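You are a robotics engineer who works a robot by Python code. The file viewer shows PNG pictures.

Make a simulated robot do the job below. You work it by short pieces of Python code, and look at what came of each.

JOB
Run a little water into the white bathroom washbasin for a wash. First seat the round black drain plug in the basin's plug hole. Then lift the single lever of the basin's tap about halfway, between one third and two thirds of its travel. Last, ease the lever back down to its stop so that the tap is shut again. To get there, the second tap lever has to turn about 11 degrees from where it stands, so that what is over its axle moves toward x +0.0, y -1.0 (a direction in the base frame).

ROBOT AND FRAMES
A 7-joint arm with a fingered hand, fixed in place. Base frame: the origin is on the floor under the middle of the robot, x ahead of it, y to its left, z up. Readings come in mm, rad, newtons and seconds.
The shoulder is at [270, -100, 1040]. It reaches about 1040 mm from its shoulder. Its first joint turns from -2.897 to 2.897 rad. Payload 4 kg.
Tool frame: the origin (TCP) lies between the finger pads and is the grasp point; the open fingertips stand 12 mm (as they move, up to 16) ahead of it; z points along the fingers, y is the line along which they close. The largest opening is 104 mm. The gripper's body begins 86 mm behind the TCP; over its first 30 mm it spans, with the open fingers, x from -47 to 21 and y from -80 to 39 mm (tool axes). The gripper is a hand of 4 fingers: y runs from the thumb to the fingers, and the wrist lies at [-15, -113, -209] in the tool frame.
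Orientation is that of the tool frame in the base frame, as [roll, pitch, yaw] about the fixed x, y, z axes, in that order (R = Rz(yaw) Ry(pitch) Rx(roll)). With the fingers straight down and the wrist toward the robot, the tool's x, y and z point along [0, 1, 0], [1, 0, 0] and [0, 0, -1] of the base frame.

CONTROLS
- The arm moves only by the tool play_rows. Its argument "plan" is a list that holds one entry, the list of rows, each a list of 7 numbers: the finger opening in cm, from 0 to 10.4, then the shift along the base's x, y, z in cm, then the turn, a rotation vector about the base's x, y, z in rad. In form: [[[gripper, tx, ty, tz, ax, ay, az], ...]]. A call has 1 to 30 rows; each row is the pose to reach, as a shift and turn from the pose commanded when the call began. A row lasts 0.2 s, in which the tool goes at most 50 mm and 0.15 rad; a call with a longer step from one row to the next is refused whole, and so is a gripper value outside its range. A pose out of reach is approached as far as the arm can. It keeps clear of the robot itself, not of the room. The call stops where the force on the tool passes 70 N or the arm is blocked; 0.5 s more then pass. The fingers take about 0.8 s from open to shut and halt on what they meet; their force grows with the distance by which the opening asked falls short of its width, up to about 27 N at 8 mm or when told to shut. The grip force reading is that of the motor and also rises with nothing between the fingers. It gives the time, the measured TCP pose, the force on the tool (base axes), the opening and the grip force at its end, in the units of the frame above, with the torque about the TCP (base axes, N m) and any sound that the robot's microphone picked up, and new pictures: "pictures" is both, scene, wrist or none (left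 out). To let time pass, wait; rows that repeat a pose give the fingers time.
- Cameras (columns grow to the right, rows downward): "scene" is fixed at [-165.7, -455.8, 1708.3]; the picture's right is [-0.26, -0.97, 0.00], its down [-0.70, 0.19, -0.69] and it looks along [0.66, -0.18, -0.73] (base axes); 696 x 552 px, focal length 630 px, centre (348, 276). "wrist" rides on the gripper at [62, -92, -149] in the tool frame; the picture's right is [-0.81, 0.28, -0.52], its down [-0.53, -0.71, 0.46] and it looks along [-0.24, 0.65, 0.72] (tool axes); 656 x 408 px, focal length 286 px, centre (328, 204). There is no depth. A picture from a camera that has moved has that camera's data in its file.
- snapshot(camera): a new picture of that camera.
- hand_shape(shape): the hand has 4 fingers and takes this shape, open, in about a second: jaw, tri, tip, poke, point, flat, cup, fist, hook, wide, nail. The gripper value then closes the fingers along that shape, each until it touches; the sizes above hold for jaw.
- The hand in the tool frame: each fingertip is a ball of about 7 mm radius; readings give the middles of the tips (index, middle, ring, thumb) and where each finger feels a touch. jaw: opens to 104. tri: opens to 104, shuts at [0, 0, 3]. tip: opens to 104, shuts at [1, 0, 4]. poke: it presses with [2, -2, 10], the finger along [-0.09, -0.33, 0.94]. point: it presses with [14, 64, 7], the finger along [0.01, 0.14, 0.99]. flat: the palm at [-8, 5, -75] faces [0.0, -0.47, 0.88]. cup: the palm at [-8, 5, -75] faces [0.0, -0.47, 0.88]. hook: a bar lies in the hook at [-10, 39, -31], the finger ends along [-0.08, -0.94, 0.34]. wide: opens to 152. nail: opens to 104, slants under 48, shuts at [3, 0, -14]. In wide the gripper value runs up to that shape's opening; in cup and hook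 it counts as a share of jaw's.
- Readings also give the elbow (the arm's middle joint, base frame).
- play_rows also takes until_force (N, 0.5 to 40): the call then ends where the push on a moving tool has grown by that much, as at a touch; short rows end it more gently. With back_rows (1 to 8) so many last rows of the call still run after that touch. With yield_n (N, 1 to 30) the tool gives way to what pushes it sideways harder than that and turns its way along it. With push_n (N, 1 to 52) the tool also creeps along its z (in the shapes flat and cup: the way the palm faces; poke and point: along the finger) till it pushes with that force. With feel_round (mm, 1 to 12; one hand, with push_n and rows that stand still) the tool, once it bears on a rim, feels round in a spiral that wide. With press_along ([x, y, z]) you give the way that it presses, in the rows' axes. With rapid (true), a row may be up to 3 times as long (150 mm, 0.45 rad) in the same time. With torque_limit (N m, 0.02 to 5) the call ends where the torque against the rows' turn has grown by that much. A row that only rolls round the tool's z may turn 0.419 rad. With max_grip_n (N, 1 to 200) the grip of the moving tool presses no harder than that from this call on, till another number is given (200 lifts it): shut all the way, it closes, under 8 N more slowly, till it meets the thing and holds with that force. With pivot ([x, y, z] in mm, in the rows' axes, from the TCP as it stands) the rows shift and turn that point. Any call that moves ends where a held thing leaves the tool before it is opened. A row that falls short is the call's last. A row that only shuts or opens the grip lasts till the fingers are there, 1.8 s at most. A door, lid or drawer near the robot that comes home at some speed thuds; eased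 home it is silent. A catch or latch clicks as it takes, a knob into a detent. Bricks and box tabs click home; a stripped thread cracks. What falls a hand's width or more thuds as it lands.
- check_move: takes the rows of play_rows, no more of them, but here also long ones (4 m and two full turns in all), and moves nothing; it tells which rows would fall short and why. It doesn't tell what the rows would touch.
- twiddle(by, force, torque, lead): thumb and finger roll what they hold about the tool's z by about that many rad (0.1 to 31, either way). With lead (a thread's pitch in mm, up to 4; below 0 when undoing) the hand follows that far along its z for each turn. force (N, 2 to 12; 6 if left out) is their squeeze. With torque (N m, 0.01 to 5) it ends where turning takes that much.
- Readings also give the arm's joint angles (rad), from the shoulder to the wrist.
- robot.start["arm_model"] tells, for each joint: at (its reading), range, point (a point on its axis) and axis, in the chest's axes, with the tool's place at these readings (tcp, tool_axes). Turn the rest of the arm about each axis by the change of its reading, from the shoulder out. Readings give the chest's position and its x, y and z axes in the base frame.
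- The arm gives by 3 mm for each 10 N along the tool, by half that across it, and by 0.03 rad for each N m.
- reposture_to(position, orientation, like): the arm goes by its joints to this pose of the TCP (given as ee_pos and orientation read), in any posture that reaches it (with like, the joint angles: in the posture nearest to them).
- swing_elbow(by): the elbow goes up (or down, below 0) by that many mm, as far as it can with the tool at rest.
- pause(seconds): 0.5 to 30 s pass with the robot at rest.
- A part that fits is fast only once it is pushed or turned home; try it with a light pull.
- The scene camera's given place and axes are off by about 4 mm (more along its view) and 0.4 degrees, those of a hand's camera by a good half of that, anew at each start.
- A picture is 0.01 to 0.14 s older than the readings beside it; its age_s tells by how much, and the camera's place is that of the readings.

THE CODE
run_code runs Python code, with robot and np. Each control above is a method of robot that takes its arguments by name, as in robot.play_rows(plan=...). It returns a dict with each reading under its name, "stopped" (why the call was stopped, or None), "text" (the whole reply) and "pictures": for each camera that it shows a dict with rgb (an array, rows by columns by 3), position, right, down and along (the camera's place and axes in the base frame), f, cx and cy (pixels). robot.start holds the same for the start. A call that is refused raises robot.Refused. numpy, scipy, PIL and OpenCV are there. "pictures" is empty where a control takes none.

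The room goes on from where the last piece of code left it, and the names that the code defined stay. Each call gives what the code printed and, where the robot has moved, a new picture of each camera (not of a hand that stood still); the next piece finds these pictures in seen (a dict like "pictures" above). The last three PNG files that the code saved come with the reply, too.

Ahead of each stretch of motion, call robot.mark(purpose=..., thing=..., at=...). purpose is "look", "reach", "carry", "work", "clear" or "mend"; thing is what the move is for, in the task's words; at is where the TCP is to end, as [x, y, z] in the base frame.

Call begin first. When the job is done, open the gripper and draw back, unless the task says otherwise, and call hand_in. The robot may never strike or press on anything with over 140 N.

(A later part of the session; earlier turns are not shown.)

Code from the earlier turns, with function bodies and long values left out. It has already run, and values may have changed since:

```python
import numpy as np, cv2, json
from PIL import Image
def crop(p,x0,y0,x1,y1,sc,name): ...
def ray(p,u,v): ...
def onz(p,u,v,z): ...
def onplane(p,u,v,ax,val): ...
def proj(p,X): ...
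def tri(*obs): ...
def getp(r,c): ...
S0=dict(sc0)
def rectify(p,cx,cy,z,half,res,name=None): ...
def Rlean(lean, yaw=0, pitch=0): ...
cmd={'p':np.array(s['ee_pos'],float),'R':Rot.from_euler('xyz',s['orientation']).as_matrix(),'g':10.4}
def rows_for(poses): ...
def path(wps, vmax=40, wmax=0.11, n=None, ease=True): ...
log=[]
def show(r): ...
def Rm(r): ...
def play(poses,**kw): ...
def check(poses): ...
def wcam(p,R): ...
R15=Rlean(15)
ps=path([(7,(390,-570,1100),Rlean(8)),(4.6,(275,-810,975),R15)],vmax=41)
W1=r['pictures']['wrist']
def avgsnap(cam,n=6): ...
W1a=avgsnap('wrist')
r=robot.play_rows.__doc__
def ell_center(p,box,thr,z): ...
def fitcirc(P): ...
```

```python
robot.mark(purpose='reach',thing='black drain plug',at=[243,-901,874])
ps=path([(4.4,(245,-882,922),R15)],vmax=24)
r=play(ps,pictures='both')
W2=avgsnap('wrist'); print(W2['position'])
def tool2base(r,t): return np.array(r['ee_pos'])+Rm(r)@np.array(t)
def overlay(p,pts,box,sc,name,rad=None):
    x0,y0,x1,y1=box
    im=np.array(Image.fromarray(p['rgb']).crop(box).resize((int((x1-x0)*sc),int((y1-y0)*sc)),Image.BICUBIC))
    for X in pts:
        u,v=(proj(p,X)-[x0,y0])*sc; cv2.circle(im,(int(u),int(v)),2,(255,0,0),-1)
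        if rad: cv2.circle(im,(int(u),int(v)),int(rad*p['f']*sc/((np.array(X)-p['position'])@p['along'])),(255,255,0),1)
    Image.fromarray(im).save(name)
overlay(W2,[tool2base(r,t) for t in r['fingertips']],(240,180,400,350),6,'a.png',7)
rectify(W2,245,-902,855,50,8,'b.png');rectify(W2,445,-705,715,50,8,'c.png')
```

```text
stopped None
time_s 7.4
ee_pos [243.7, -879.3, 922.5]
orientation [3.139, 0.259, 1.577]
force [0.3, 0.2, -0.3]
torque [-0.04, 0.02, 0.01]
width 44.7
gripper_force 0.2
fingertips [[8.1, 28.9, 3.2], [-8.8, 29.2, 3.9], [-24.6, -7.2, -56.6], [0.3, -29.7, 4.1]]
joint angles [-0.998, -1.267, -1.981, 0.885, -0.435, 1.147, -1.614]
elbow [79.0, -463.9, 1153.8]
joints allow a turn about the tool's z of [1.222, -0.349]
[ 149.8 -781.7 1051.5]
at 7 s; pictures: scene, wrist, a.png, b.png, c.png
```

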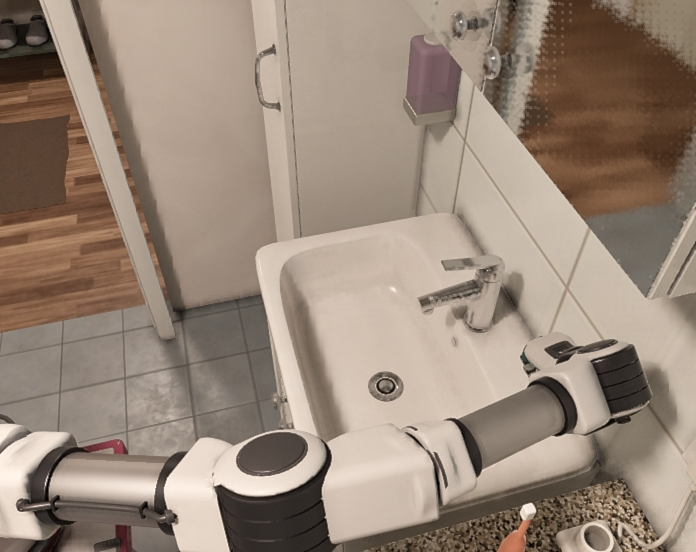

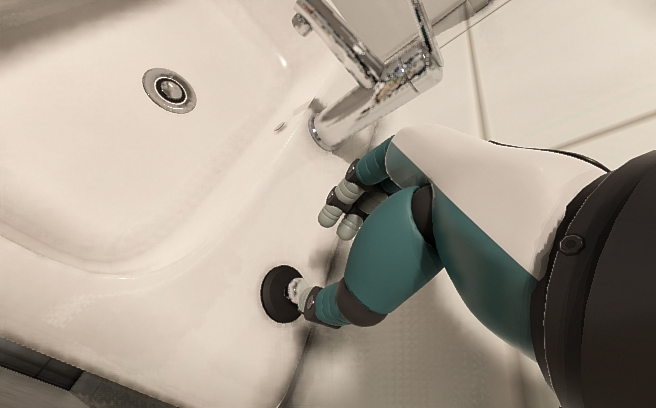

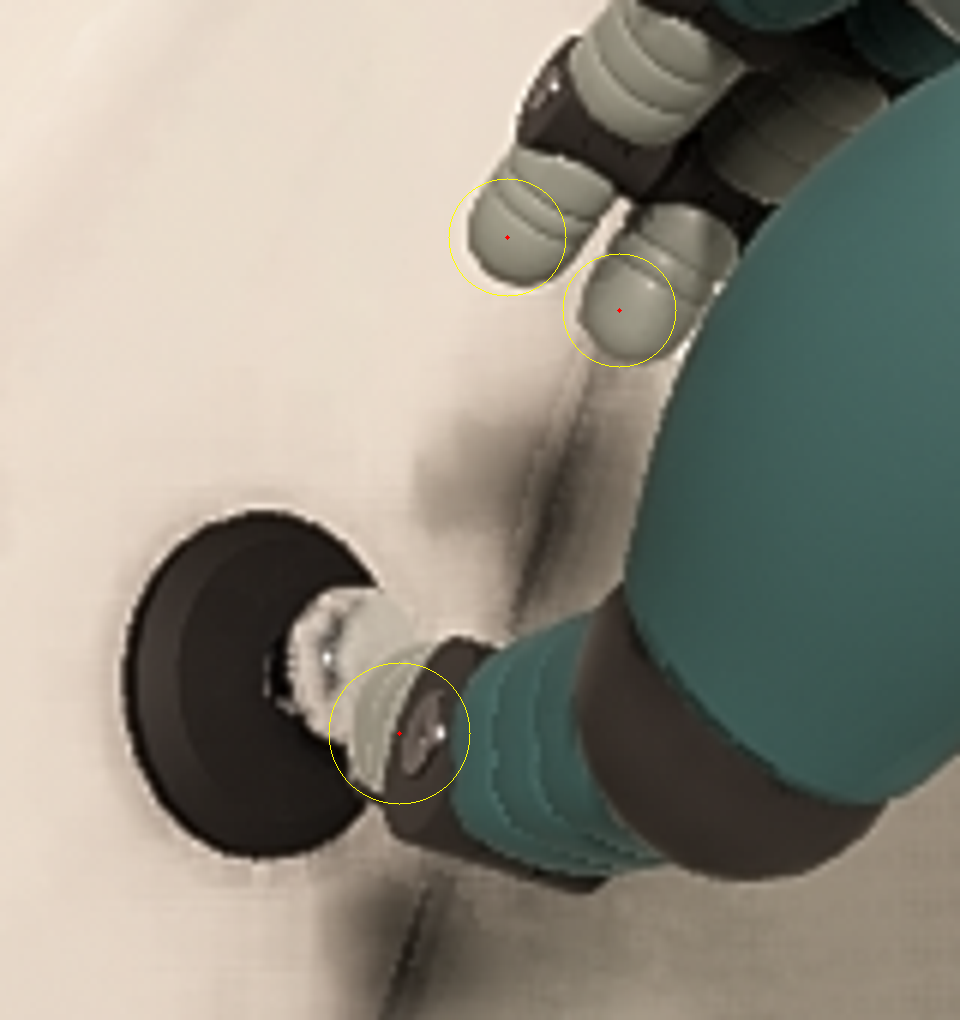

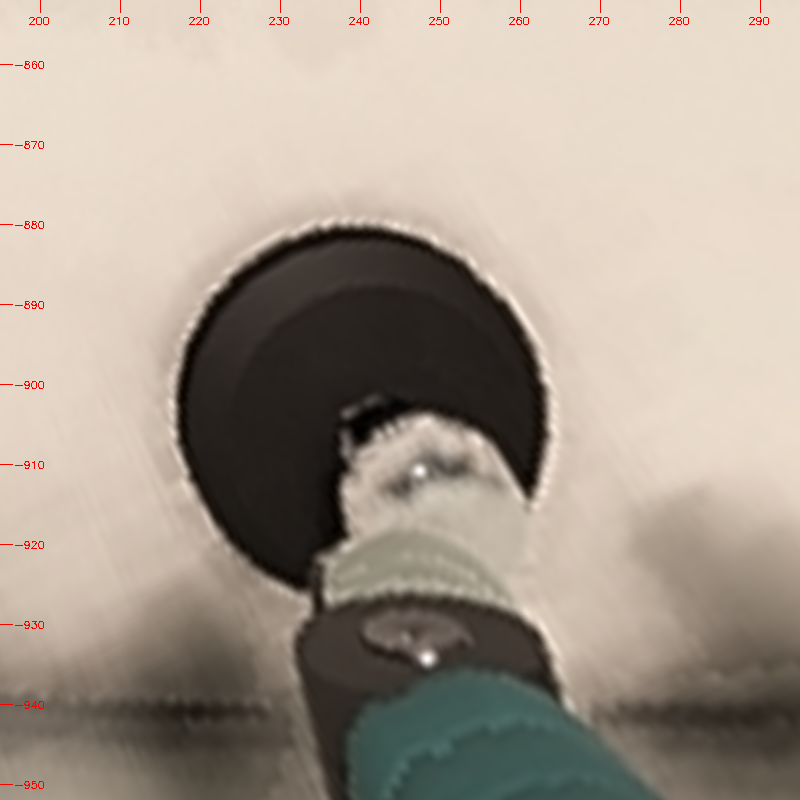

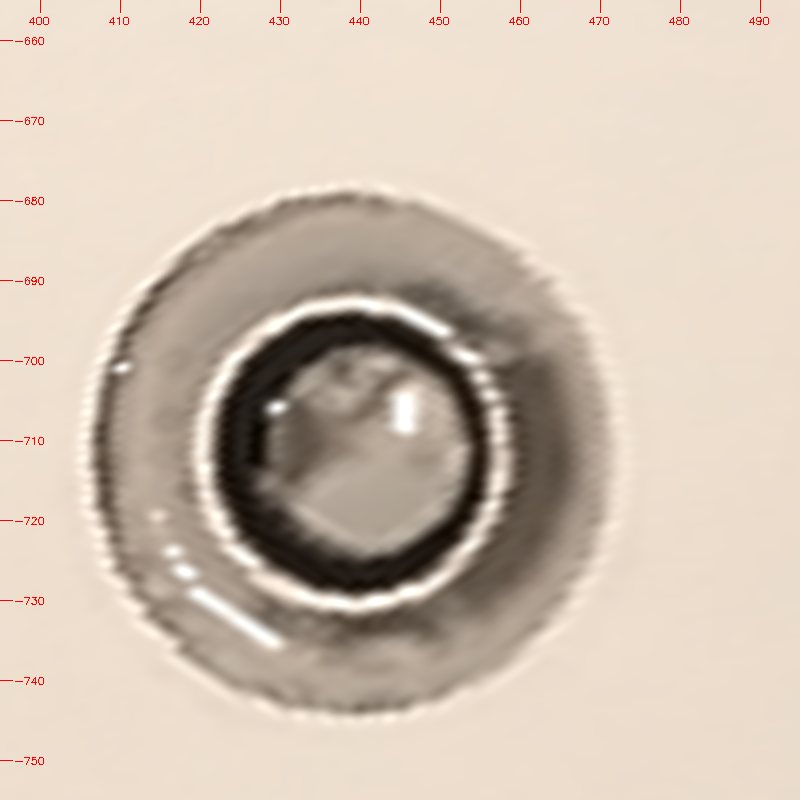

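```python
crop(W2,265,0,465,160,5,'a.png')
crop(W2,250,255,330,335,11,'b.png')
rW2=r; rW1=log[0]
def edgepts(p,c,z,r0,r1,sign,angs=range(0,360,6)):
    # radial edge search on plane z; sign=+1: brighter outward
    g=p['rgb'].mean(2).astype(np.float32); out=[]
    rr=np.arange(r0,r1,0.1)
    for a in angs:
        P=np.stack([c[0]+rr*np.cos(np.radians(a)),c[1]+rr*np.sin(np.radians(a)),np.full_like(rr,z)],-1)
        Q=P-p['position']; zz=Q@p['along']; U=p['cx']+p['f']*(Q@p['right'])/zz; V=p['cy']+p['f']*(Q@p['down'])/zz
        I=cv2.remap(g,(U-.5).astype(np.float32)[None],(V-.5).astype(np.float32)[None],cv2.INTER_CUBIC)[0]
        d=np.gradient(cv2.GaussianBlur(I[None],(0,0),3)[0])*sign; k=np.argmax(d)
        out.append((U[k],V[k]))
    return np.array(out)
E={}
E['plug']=[(S0,edgepts(S0,(249.5,-895.4),855,20,27,1,range(10,260,6))),(W1a,edgepts(W1a,(242.5,-903.2),855,20,27,1,range(-20,220,6))),(W2,edgepts(W2,(240,-903.5),855,20,27,1,range(-15,230,6)))]
E['drain']=[(S0,edgepts(S0,(451,-695),715,30,37,1)),(W1a,edgepts(W1a,(442.5,-709),715,30,37,1)),(W2,edgepts(W2,(439.5,-711.5),715,30,37,1))]
E['drain_in']=[(S0,edgepts(S0,(451,-695),715,16,21,1)),(W1a,edgepts(W1a,(442.5,-709),715,16,21,1)),(W2,edgepts(W2,(439.5,-711.5),715,16,21,1))]
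np.set_printoptions(precision=2,suppress=True)
for k,zs in (('plug',(845,850,855,860)),('drain',(695,705,715,725)),('drain_in',(705,715))):
    for z in zs:
        print(k,z,[ (lambda f:(f[0].round(1).tolist(),round(f[1],2),round(f[2],2)))(fitcirc(np.array([onz(p,u,v,z) for u,v in uv]))) for p,uv in E[k]])
```

```text
plug 845 [([254.0, -900.1], np.float64(23.53), np.float64(0.29)), ([244.7, -910.2], np.float64(24.19), np.float64(0.28)), ([244.6, -909.6], np.float64(24.23), np.float64(0.29))]
plug 850 [([251.6, -897.5], np.float64(23.4), np.float64(0.29)), ([243.5, -906.3], np.float64(23.73), np.float64(0.27)), ([242.3, -906.5], np.float64(23.65), np.float64(0.29))]
plug 855 [([249.1, -895.0], np.float64(23.26), np.float64(0.29)), ([242.3, -902.5], np.float64(23.27), np.float64(0.27)), ([240.0, -903.4], np.float64(23.06), np.float64(0.28))]
plug 860 [([246.7, -892.4], np.float64(23.12), np.float64(0.29)), ([241.1, -898.6], np.float64(22.81), np.float64(0.26)), ([237.7, -900.3], np.float64(22.47), np.float64(0.27))]
drain 695 [([463.5, -699.6], np.float64(33.77), np.float64(0.34)), ([455.8, -709.2], np.float64(34.36), np.float64(0.23)), ([456.2, -707.6], np.float64(34.42), np.float64(0.29))]
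drain 705 [([457.3, -697.2], np.float64(33.43), np.float64(0.34)), ([449.1, -709.2], np.float64(33.53), np.float64(0.23)), ([447.6, -709.7], np.float64(33.45), np.float64(0.29))]
drain 715 [([451.1, -694.8], np.float64(33.1), np.float64(0.34)), ([442.4, -709.2], np.float64(32.69), np.float64(0.22)), ([439.0, -711.8], np.float64(32.49), np.float64(0.28))]
drain 725 [([444.9, -692.4], np.float64(32.77), np.float64(0.33)), ([435.8, -709.2], np.float64(31.86), np.float64(0.22)), ([430.4, -713.9], np.float64(31.52), np.float64(0.27))]
drain_in 705 [([457.5, -697.6], np.float64(17.86), np.float64(0.26)), ([449.1, -709.2], np.float64(18.28), np.float64(0.23)), ([447.6, -709.6], np.float64(18.18), np.float64(0.26))]
drain_in 715 [([451.3, -695.2], np.float64(17.68), np.float64(0.25)), ([442.4, -709.2], np.float64(17.83), np.float64(0.23)), ([439.0, -711.6], np.float64(17.65), np.float64(0.26))]
at 7 s; pictures: a.png, b.png
```

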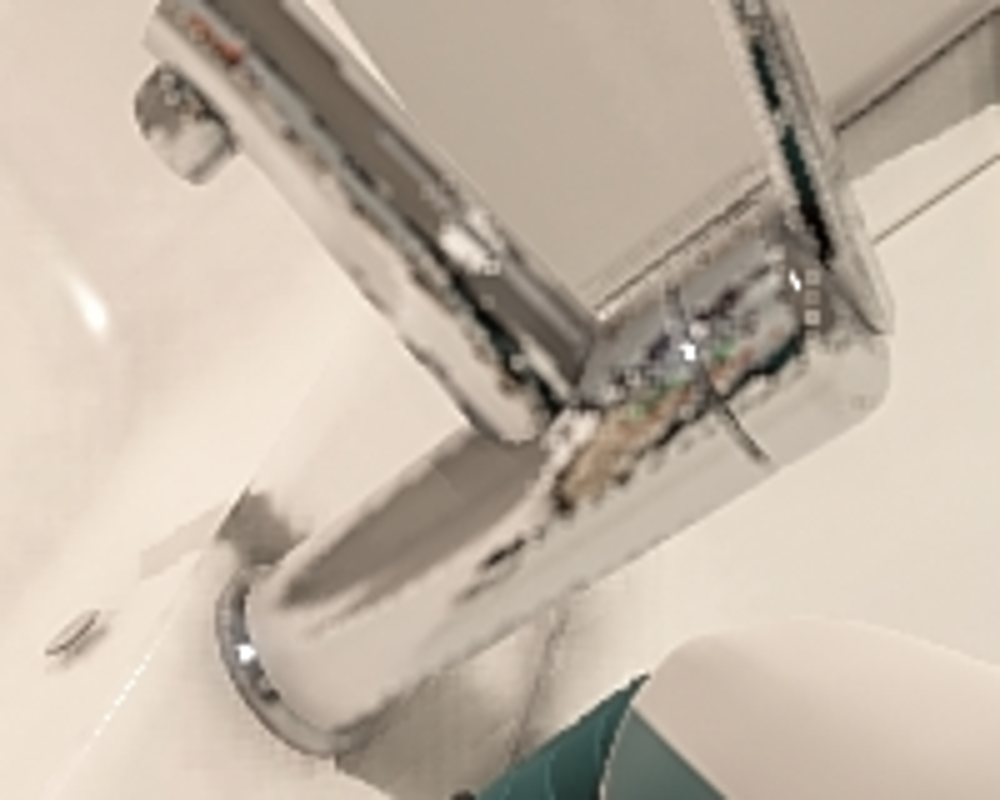

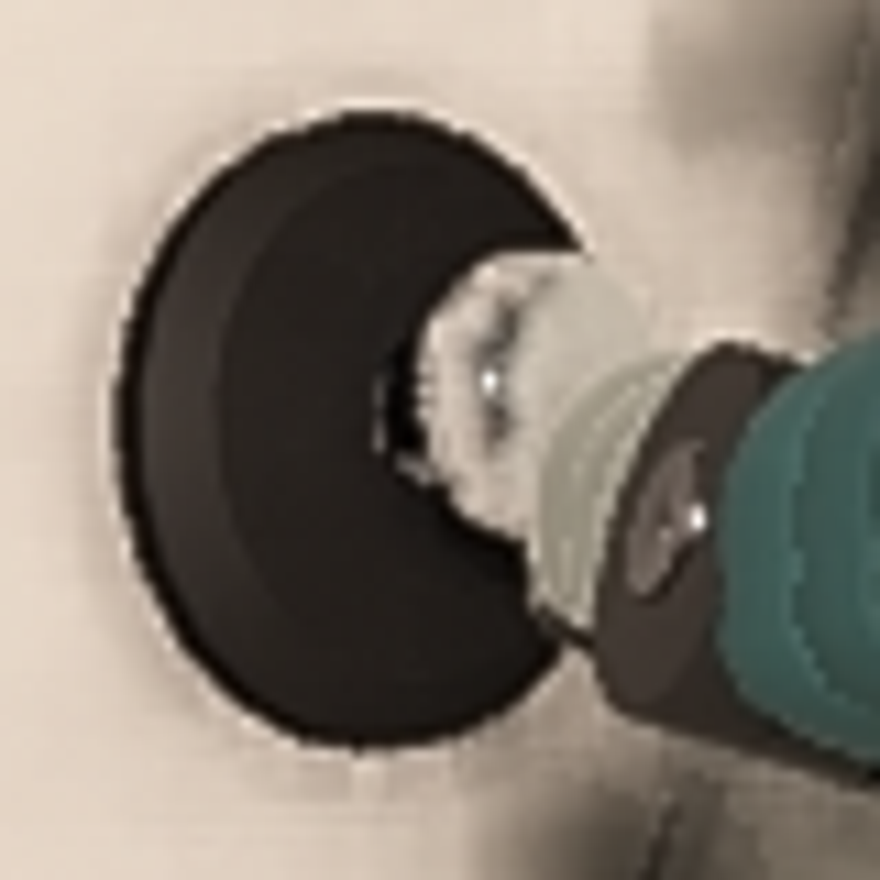

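```python
off=np.array(r['ee_pos'])-cmd['p']; print(off)
tg=np.array([241.8,-904.2,871.8])
robot.mark(purpose='reach',thing='black drain plug',at=tg.tolist())
ps=path([(4.0,np.array([242.3,-899,895])-off,R15),(3.8,tg-off,R15)],vmax=12)
r=play(ps,until_force=6,pictures='wrist')
W3=avgsnap('wrist'); rW3=r
overlay(W3,[tool2base(r,t) for t in r['fingertips']]+[(242.5,-906,870)],(260,190,390,330),7,'a.png',7)
rectify(W3,243,-905,851,50,8,'b.png')
```

```text
[-1.3  2.7  0.5]
stopped None
time_s 10.1
ee_pos [241.4, -907.6, 872.9]
orientation [3.139, 0.259, 1.575]
force [0.4, -0.1, 0.1]
torque [0.01, 0.0, -0.01]
width 38.4
gripper_force 0.1
fingertips [[8.7, 25.9, 4.0], [-8.7, 26.0, 4.3], [-24.6, -7.2, -56.6], [-0.3, -27.7, 3.1]]
joint angles [-1.093, -1.381, -1.99, 0.686, -0.464, 1.194, -1.686]
elbow [106.6, -488.2, 1106.6]
joints allow a turn about the tool's z of [1.047, -0.175]
at 10 s; pictures: scene, wrist, a.png, b.png
```

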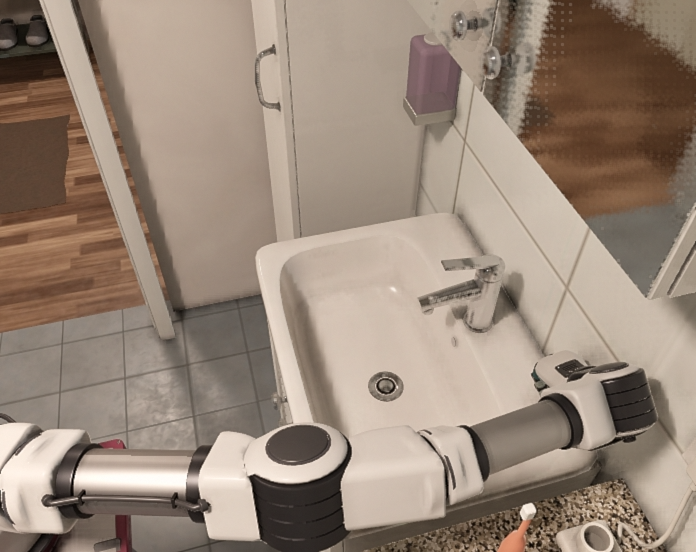

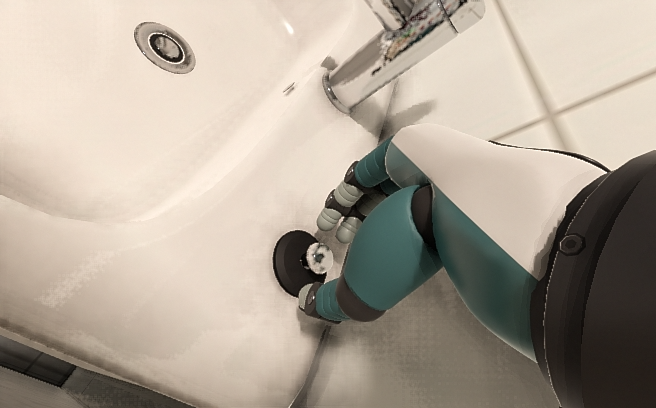

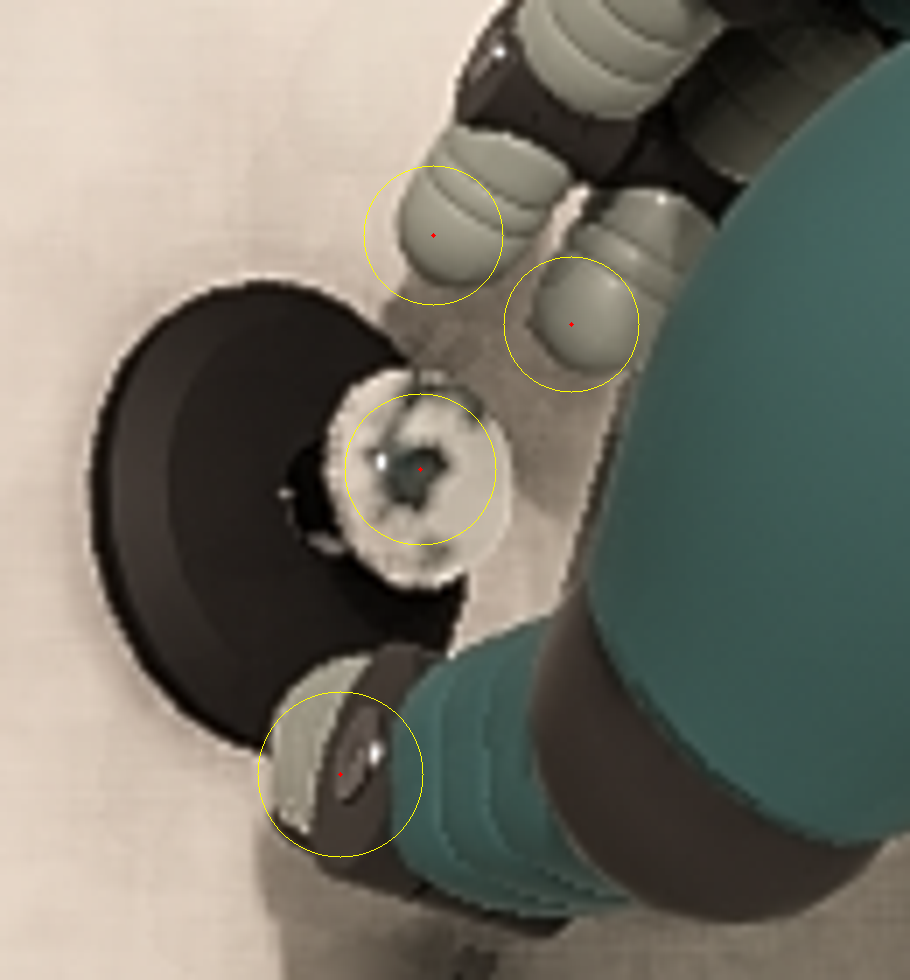

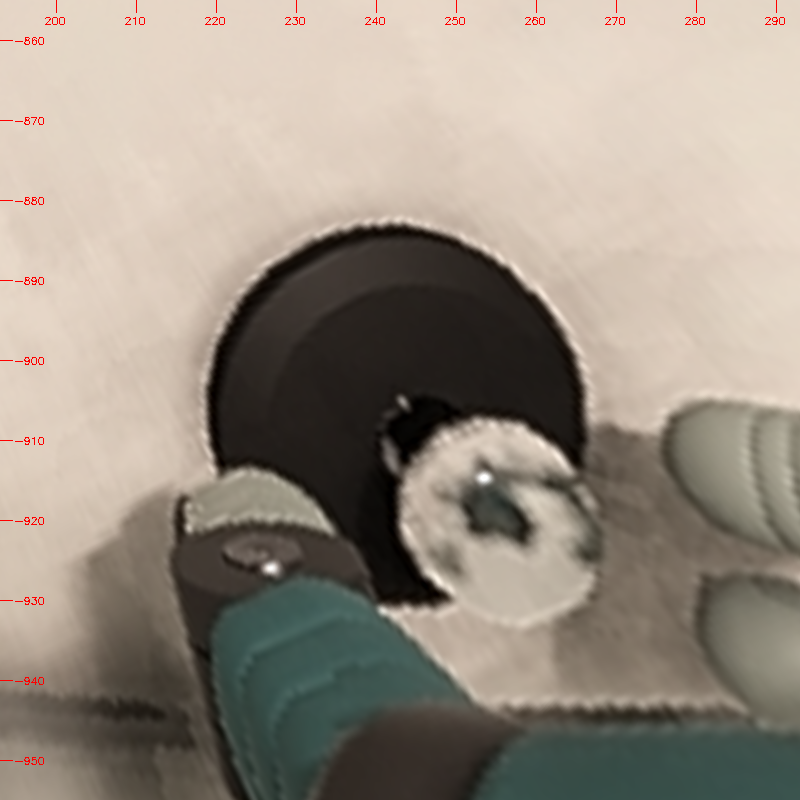

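```python
p=cmd['p']+[0.2,3.0,-1.5]
r=play([(3.2,p,R15),(2.8,p,R15),(0,p,R15)],max_grip_n=14,pictures='wrist')
W4=avgsnap('wrist'); rW4=r
overlay(W4,[tool2base(r,t) for t in r['fingertips']]+[(242.5,-906.5,870)],(260,190,390,330),7,'a.png',7)
rectify(W4,243,-905,851,50,8,'b.png')
```

```text
stopped None
time_s 12.8
ee_pos [241.1, -904.6, 871.4]
orientation [3.139, 0.259, 1.577]
force [0.2, 1.0, 0.7]
torque [0.0, 0.0, 0.03]
width 13.3
gripper_force 5.1
fingertips [[9.1, 11.3, 4.2], [-9.4, 18.3, 3.7], [-24.7, -6.9, -61.3], [-0.8, -11.4, 3.4]]
joint angles [-1.077, -1.375, -1.99, 0.716, -0.464, 1.18, -1.682]
elbow [105.3, -488.1, 1108.8]
mean force [-0.13, 0.33, 0.47]
touch [[4.1, 8.5, 4.8], [-6.1, 14.5, 6.7], None, [-1.5, -6.1, 5.0]]
joints allow a turn about the tool's z of [1.047, -0.175]
at 13 s; pictures: scene, wrist, a.png, b.png
```

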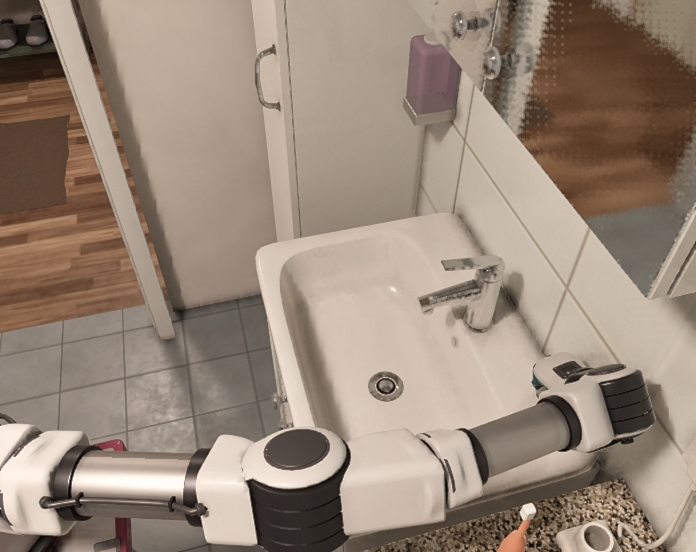

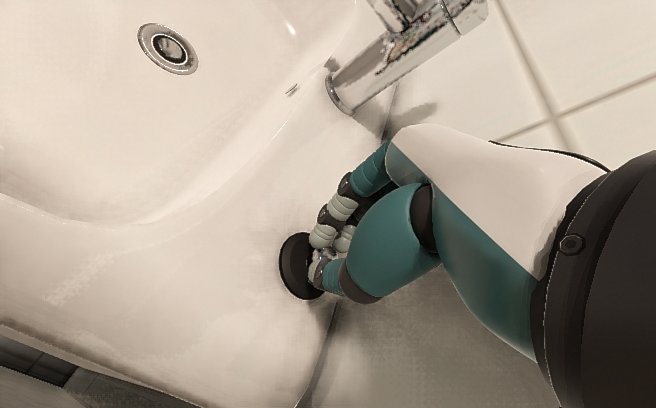

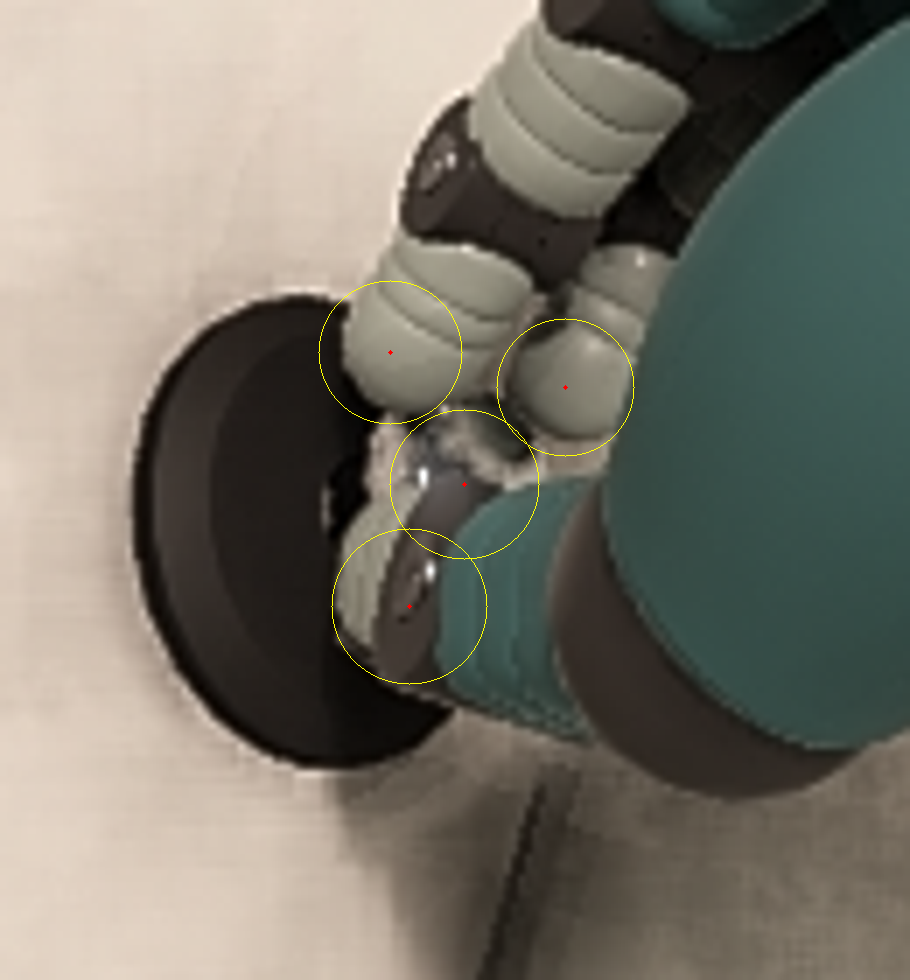

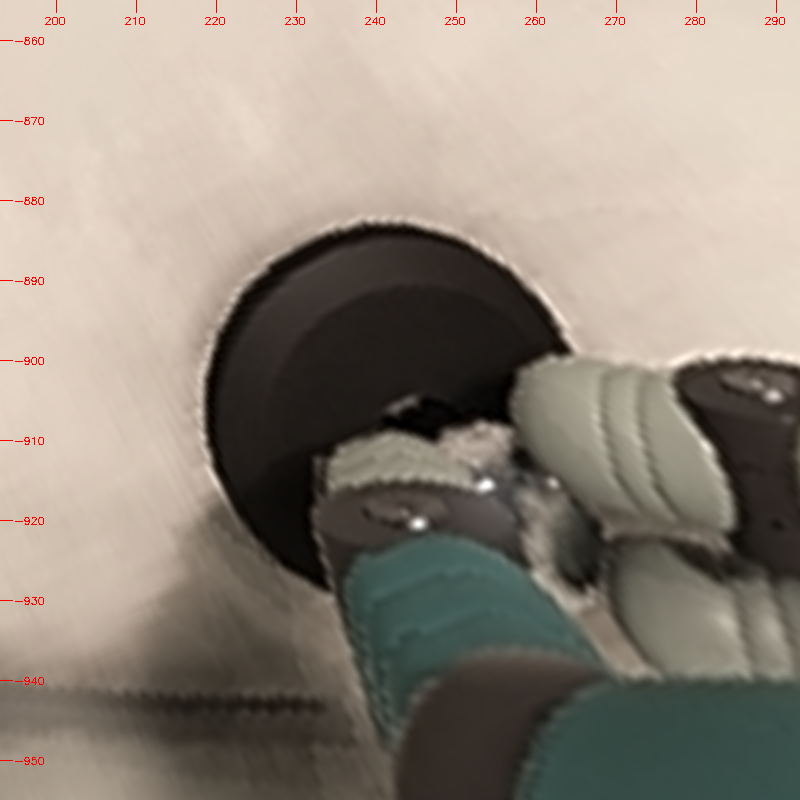

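```python
robot.mark(purpose='carry',thing='black drain plug',at=[451,-708,725])
p0=cmd['p'].copy()
r=play([(0,p0+d,R15) for d in ([0,0.3,3],[0,1.5,10],[1,5,19],[4,11,27],[7,16,31])],pictures='wrist')
W5=avgsnap('wrist'); rW5=r
crop(W5,260,190,390,330,7,'a.png')
```

```text
stopped stopped in row 5: the held thing left the tool; the commanded pose is now the measured one
time_s 14.1
ee_pos [241.1, -898.8, 888.4]
orientation [3.139, 0.259, 1.575]
force [0.3, -0.1, -0.7]
torque [0.02, -0.01, 0.02]
width 8.8
gripper_force 11.5
fingertips [[7.4, 6.4, 3.2], [-9.5, 9.7, 1.9], [-24.8, -5.2, -62.7], [0.9, -1.9, 0.4]]
joint angles [-1.063, -1.335, -2.016, 0.759, -0.426, 1.169, -1.672]
elbow [99.1, -479.7, 1123.7]
joints allow a turn about the tool's z of [1.047, -0.175]
stopped in row 5 the held thing left the tool; the commanded pose is now the measured one
at 14 s; pictures: scene, wrist, a.png
```

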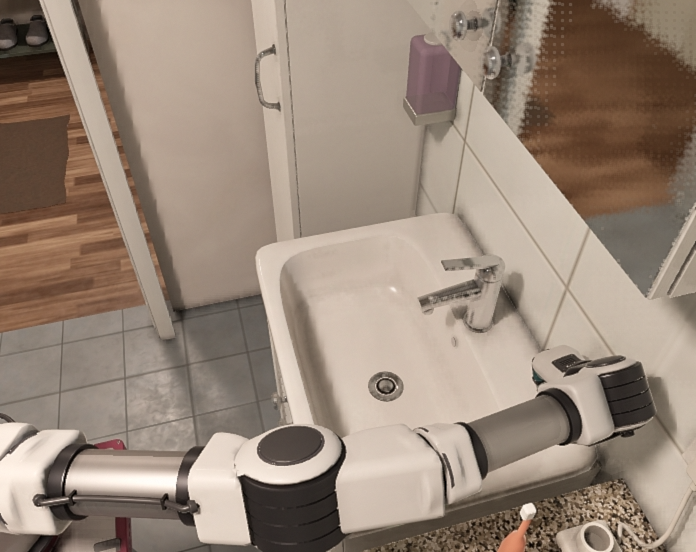

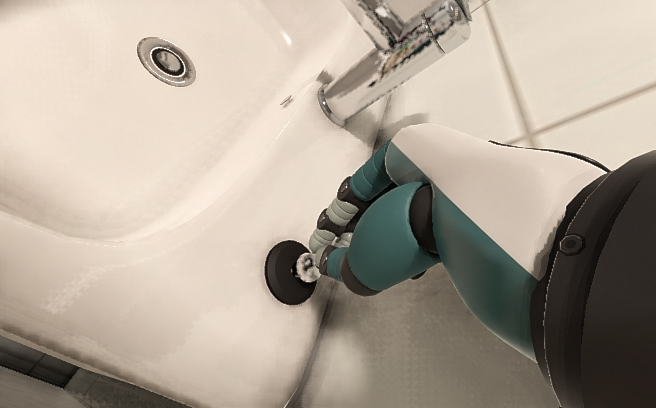

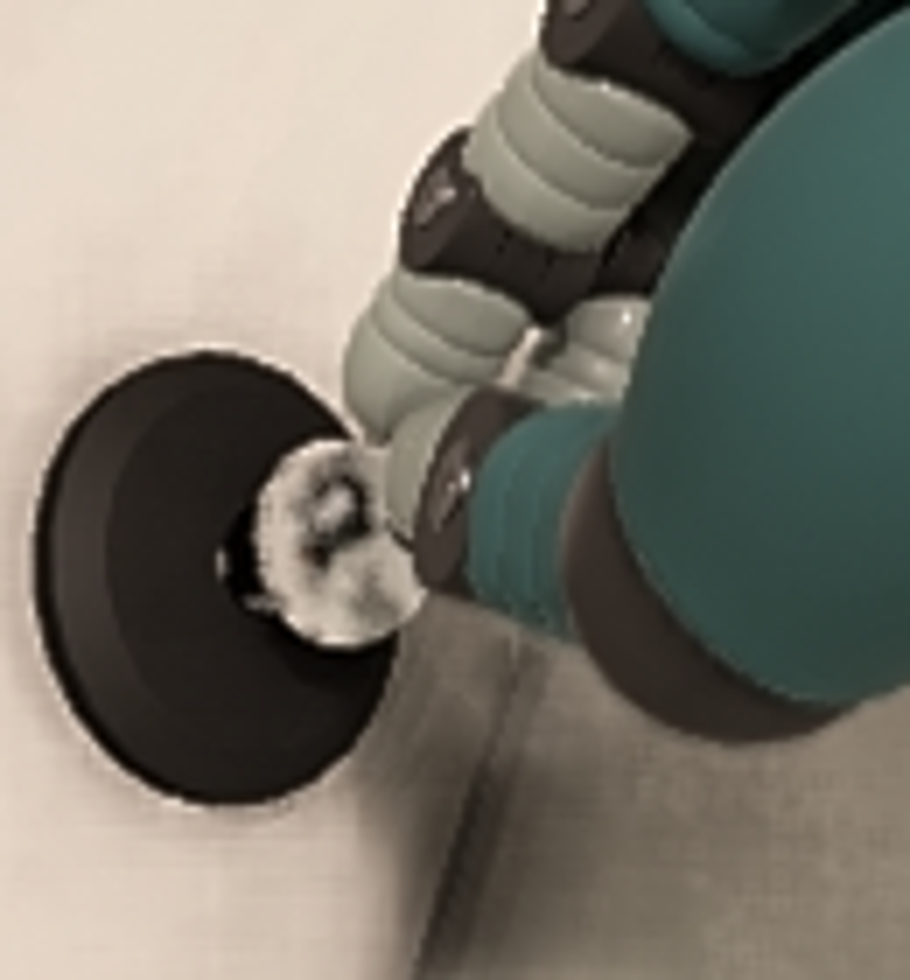

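```python
for nm,p,angs in (('W3',W3,list(range(10,195,5))+[250,260,270]),('W4',W4,range(25,235,5)),('W5',W5,list(range(15,270,5)))):
    uv=edgepts(p,(242.5,-906.5),851,19,28,1,angs)
    print(nm,[fitcirc(np.array([onz(p,u,v,z) for u,v in uv])) for z in (851,)])
for t,c in zip(rW4['touch'],rW4['fingertips']):
    if t: print(tool2base(rW4,t),tool2base(rW4,c))
rectify(W5,243,-905,851,50,8,'b.png')
print(cmd)
check([(3.4,(243,-905,888),Rlean(13)),(3.2,(243.5,-907.5,865),Rlean(12))])
```

```text
W3 [(array([ 242.1 , -906.59]), np.float64(23.38578760473167), np.float64(0.3223623244298802))]
W4 [(array([ 241.65, -906.2 ]), np.float64(23.155420695948884), np.float64(0.18210076412196652))]
W5 [(array([ 241.76, -902.64]), np.float64(23.383346012843568), np.float64(0.2989282989467633))]
[ 249.6  -901.81  865.73] [ 252.36 -896.8   865.04]
[ 255.66 -912.11  866.52] [ 259.47 -914.51  870.28]
[ 235.03 -907.37  866.94] [ 229.72 -906.32  868.29]
{'p': array([ 241.1, -898.8,  888.4]), 'R': array([[-0.  ,  1.  ,  0.  ],
       [ 0.97,  0.  , -0.26],
       [-0.26,  0.  , -0.97]]), 'g': 0}
every row is in reach
fingertips at the last pose, as now bent (base frame): [[251.0, -901.0, 859.0], [254.0, -917.0, 865.0], [238.0, -919.0, 931.0], [241.0, -908.0, 864.0]]
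at 14 s; pictures: scene, wrist, b.png
```

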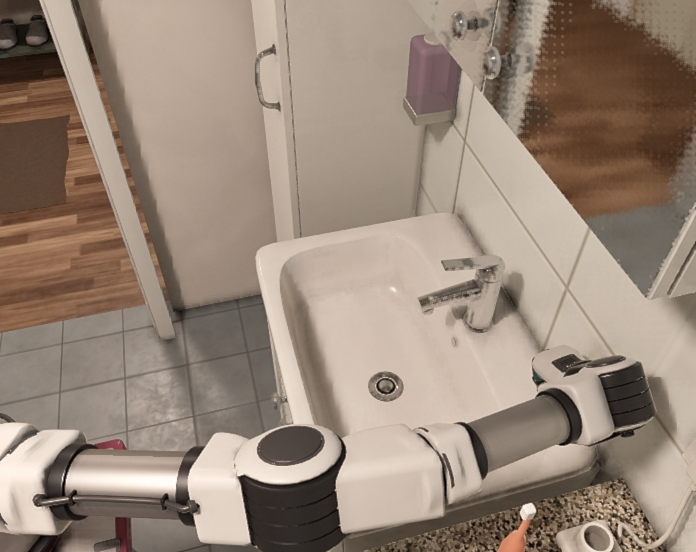

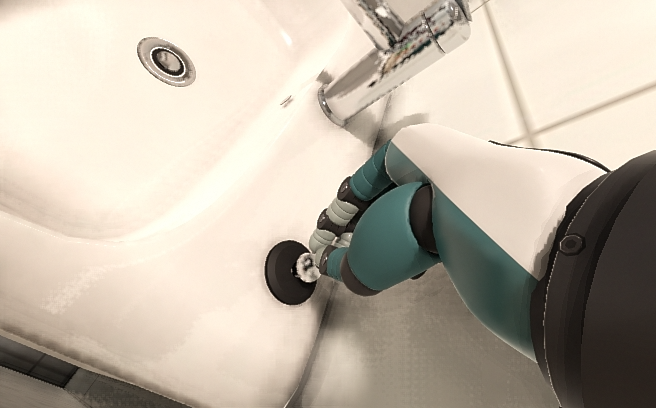

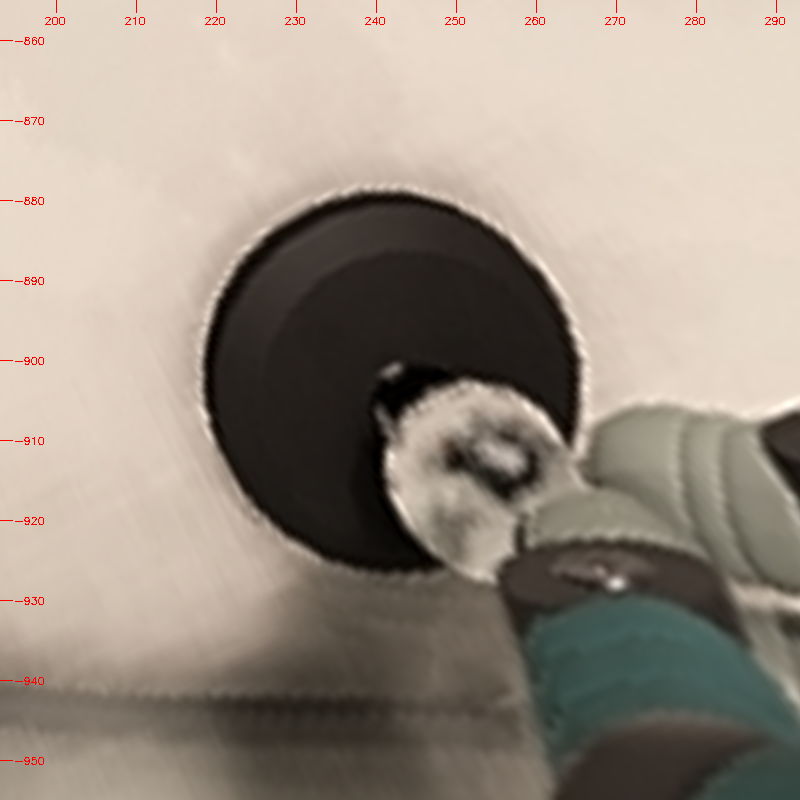

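```python
robot.mark(purpose='mend',thing='black drain plug',at=[244,-905,865])
R12=Rlean(12)
tg=np.array([244.8,-904.8,864.2])
ps=[(3.7,(242,-900.5,888.4),R15),(3.7,(243.5,-903,886),Rlean(14)),(3.7,(244.5,-904.3,881),Rlean(13)),(3.7,tg+[0,0,11],R12),(3.7,tg+[0,0,6],R12),(3.7,tg+[0,0,2],R12),(3.7,tg,R12)]
r=play(ps,until_force=4,pictures='wrist')
W6=avgsnap('wrist'); rW6=r
overlay(W6,[tool2base(r,t) for t in r['fingertips']]+[(241.8,-902.6,870)],(260,190,390,330),7,'a.png',6)
print([tool2base(r,t) for t in r['fingertips']])
rectify(W6,243,-905,851,50,8,'b.png')
```

```text
stopped None
time_s 17.0
ee_pos [245.6, -905.7, 864.0]
orientation [-3.137, 0.213, 1.573]
force [0.3, -0.6, -0.8]
torque [-0.03, 0.05, -0.04]
width 37.6
gripper_force 0.1
fingertips [[9.0, 25.1, 4.5], [-9.4, 24.8, 3.9], [-24.9, -7.5, -55.7], [0.4, -26.7, 3.0]]
joint angles [-1.129, -1.389, -2.03, 0.63, -0.438, 1.239, -1.676]
elbow [121.1, -493.8, 1100.5]
joints allow a turn about the tool's z of [1.047, 0.0]
[array([ 270.66, -897.82,  857.59]), array([ 270.4 , -915.68,  862.06]), array([ 238.38, -918.27,  923.74]), array([ 218.89, -905.98,  861.1 ])]
at 17 s; pictures: scene, wrist, a.png, b.png
```

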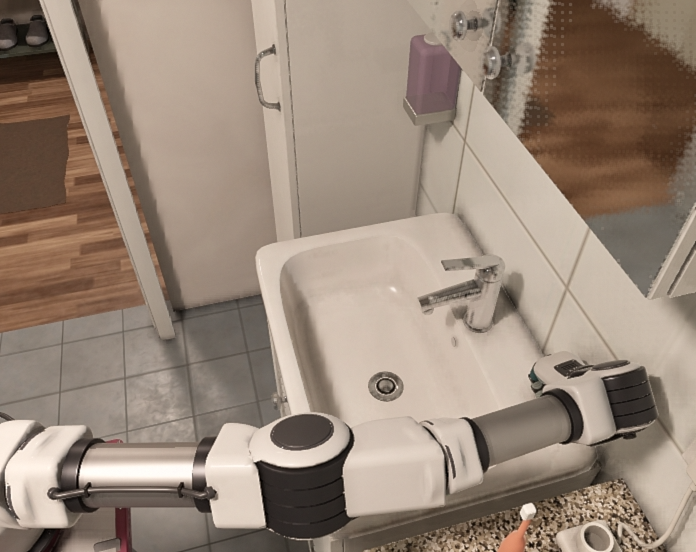

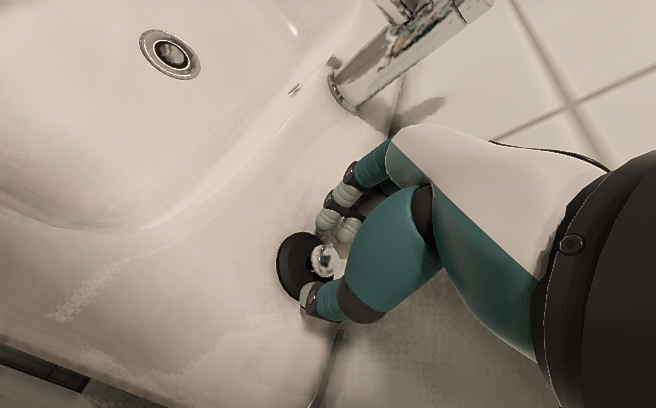

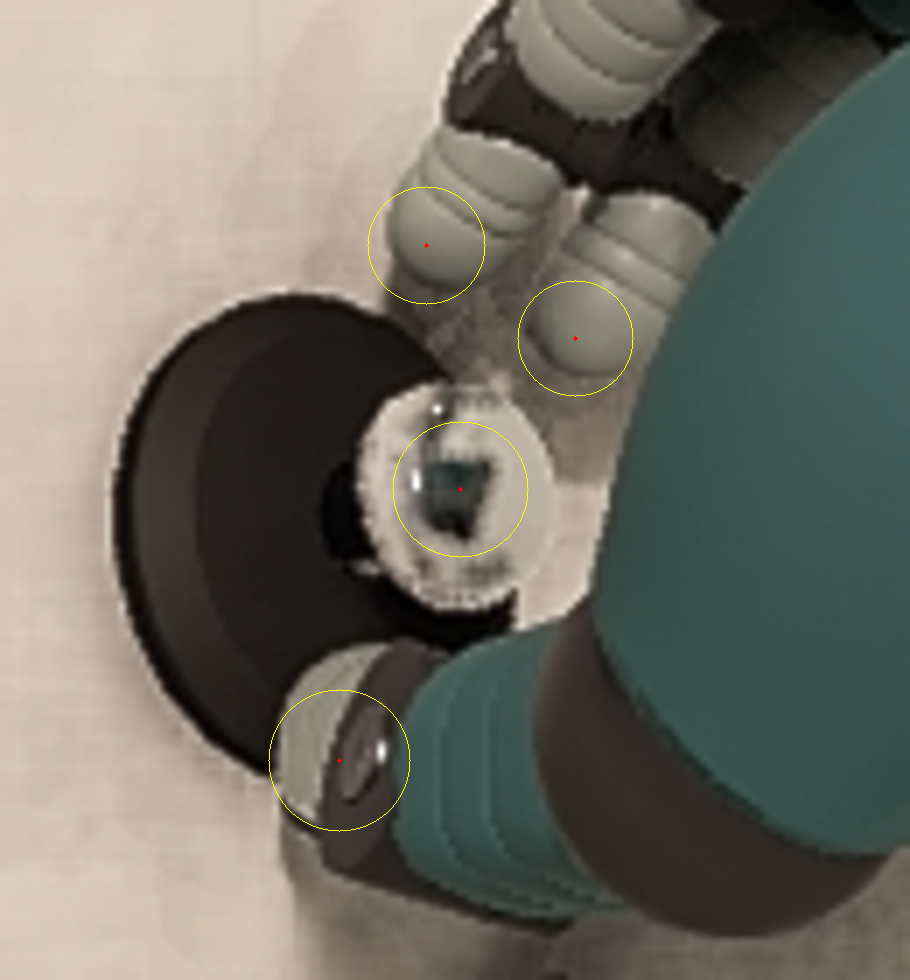

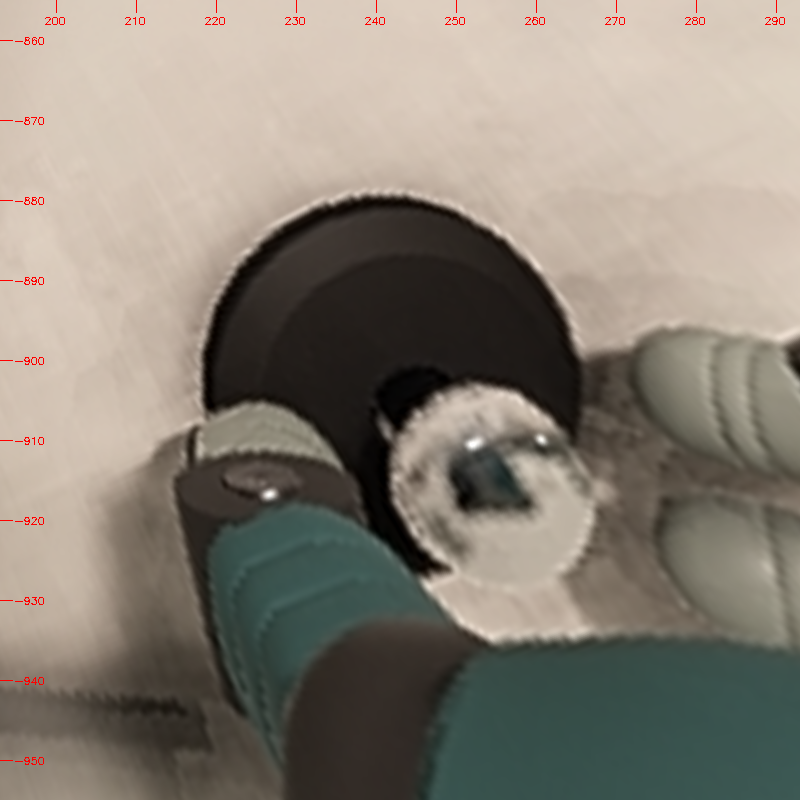

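```python
p=cmd['p'].copy()
r=play([(0,p,R12),(0,p,R12),(0,p,R12)],max_grip_n=12,pictures='wrist')
W7=avgsnap('wrist'); rW7=r
overlay(W7,[tool2base(r,t) for t in r['fingertips']],(260,190,390,330),7,'a.png',6)
for t,c in zip(r['touch'],r['fingertips']):
    if t: print(tool2base(r,t),tool2base(r,c))
rectify(W7,243,-905,851,50,8,'b.png')
```

```text
stopped None
time_s 18.9
ee_pos [245.4, -905.6, 864.3]
orientation [-3.137, 0.213, 1.573]
force [0.4, 0.1, -0.4]
torque [0.02, 0.0, 0.02]
width 12.9
gripper_force 9.3
fingertips [[8.3, 10.3, 4.6], [-8.8, 11.2, 4.0], [-25.0, -6.7, -60.4], [0.1, -16.9, 3.0]]
joint angles [-1.129, -1.389, -2.03, 0.63, -0.438, 1.239, -1.676]
elbow [121.1, -493.8, 1100.5]
mean force [0.14, 0.01, 0.11]
touch [[6.3, 6.1, 3.4], [-6.6, 6.8, 2.8], None, [-0.2, -12.1, 2.4]]
joints allow a turn about the tool's z of [1.047, 0.0]
[ 251.47 -900.15  859.62] [ 255.66 -898.45  858.  ]
[ 252.2  -912.63  862.93] [ 256.6  -915.03  862.2 ]
[ 233.29 -906.32  862.05] [ 228.49 -906.16  861.42]
at 19 s; pictures: scene, wrist, a.png, b.png
```

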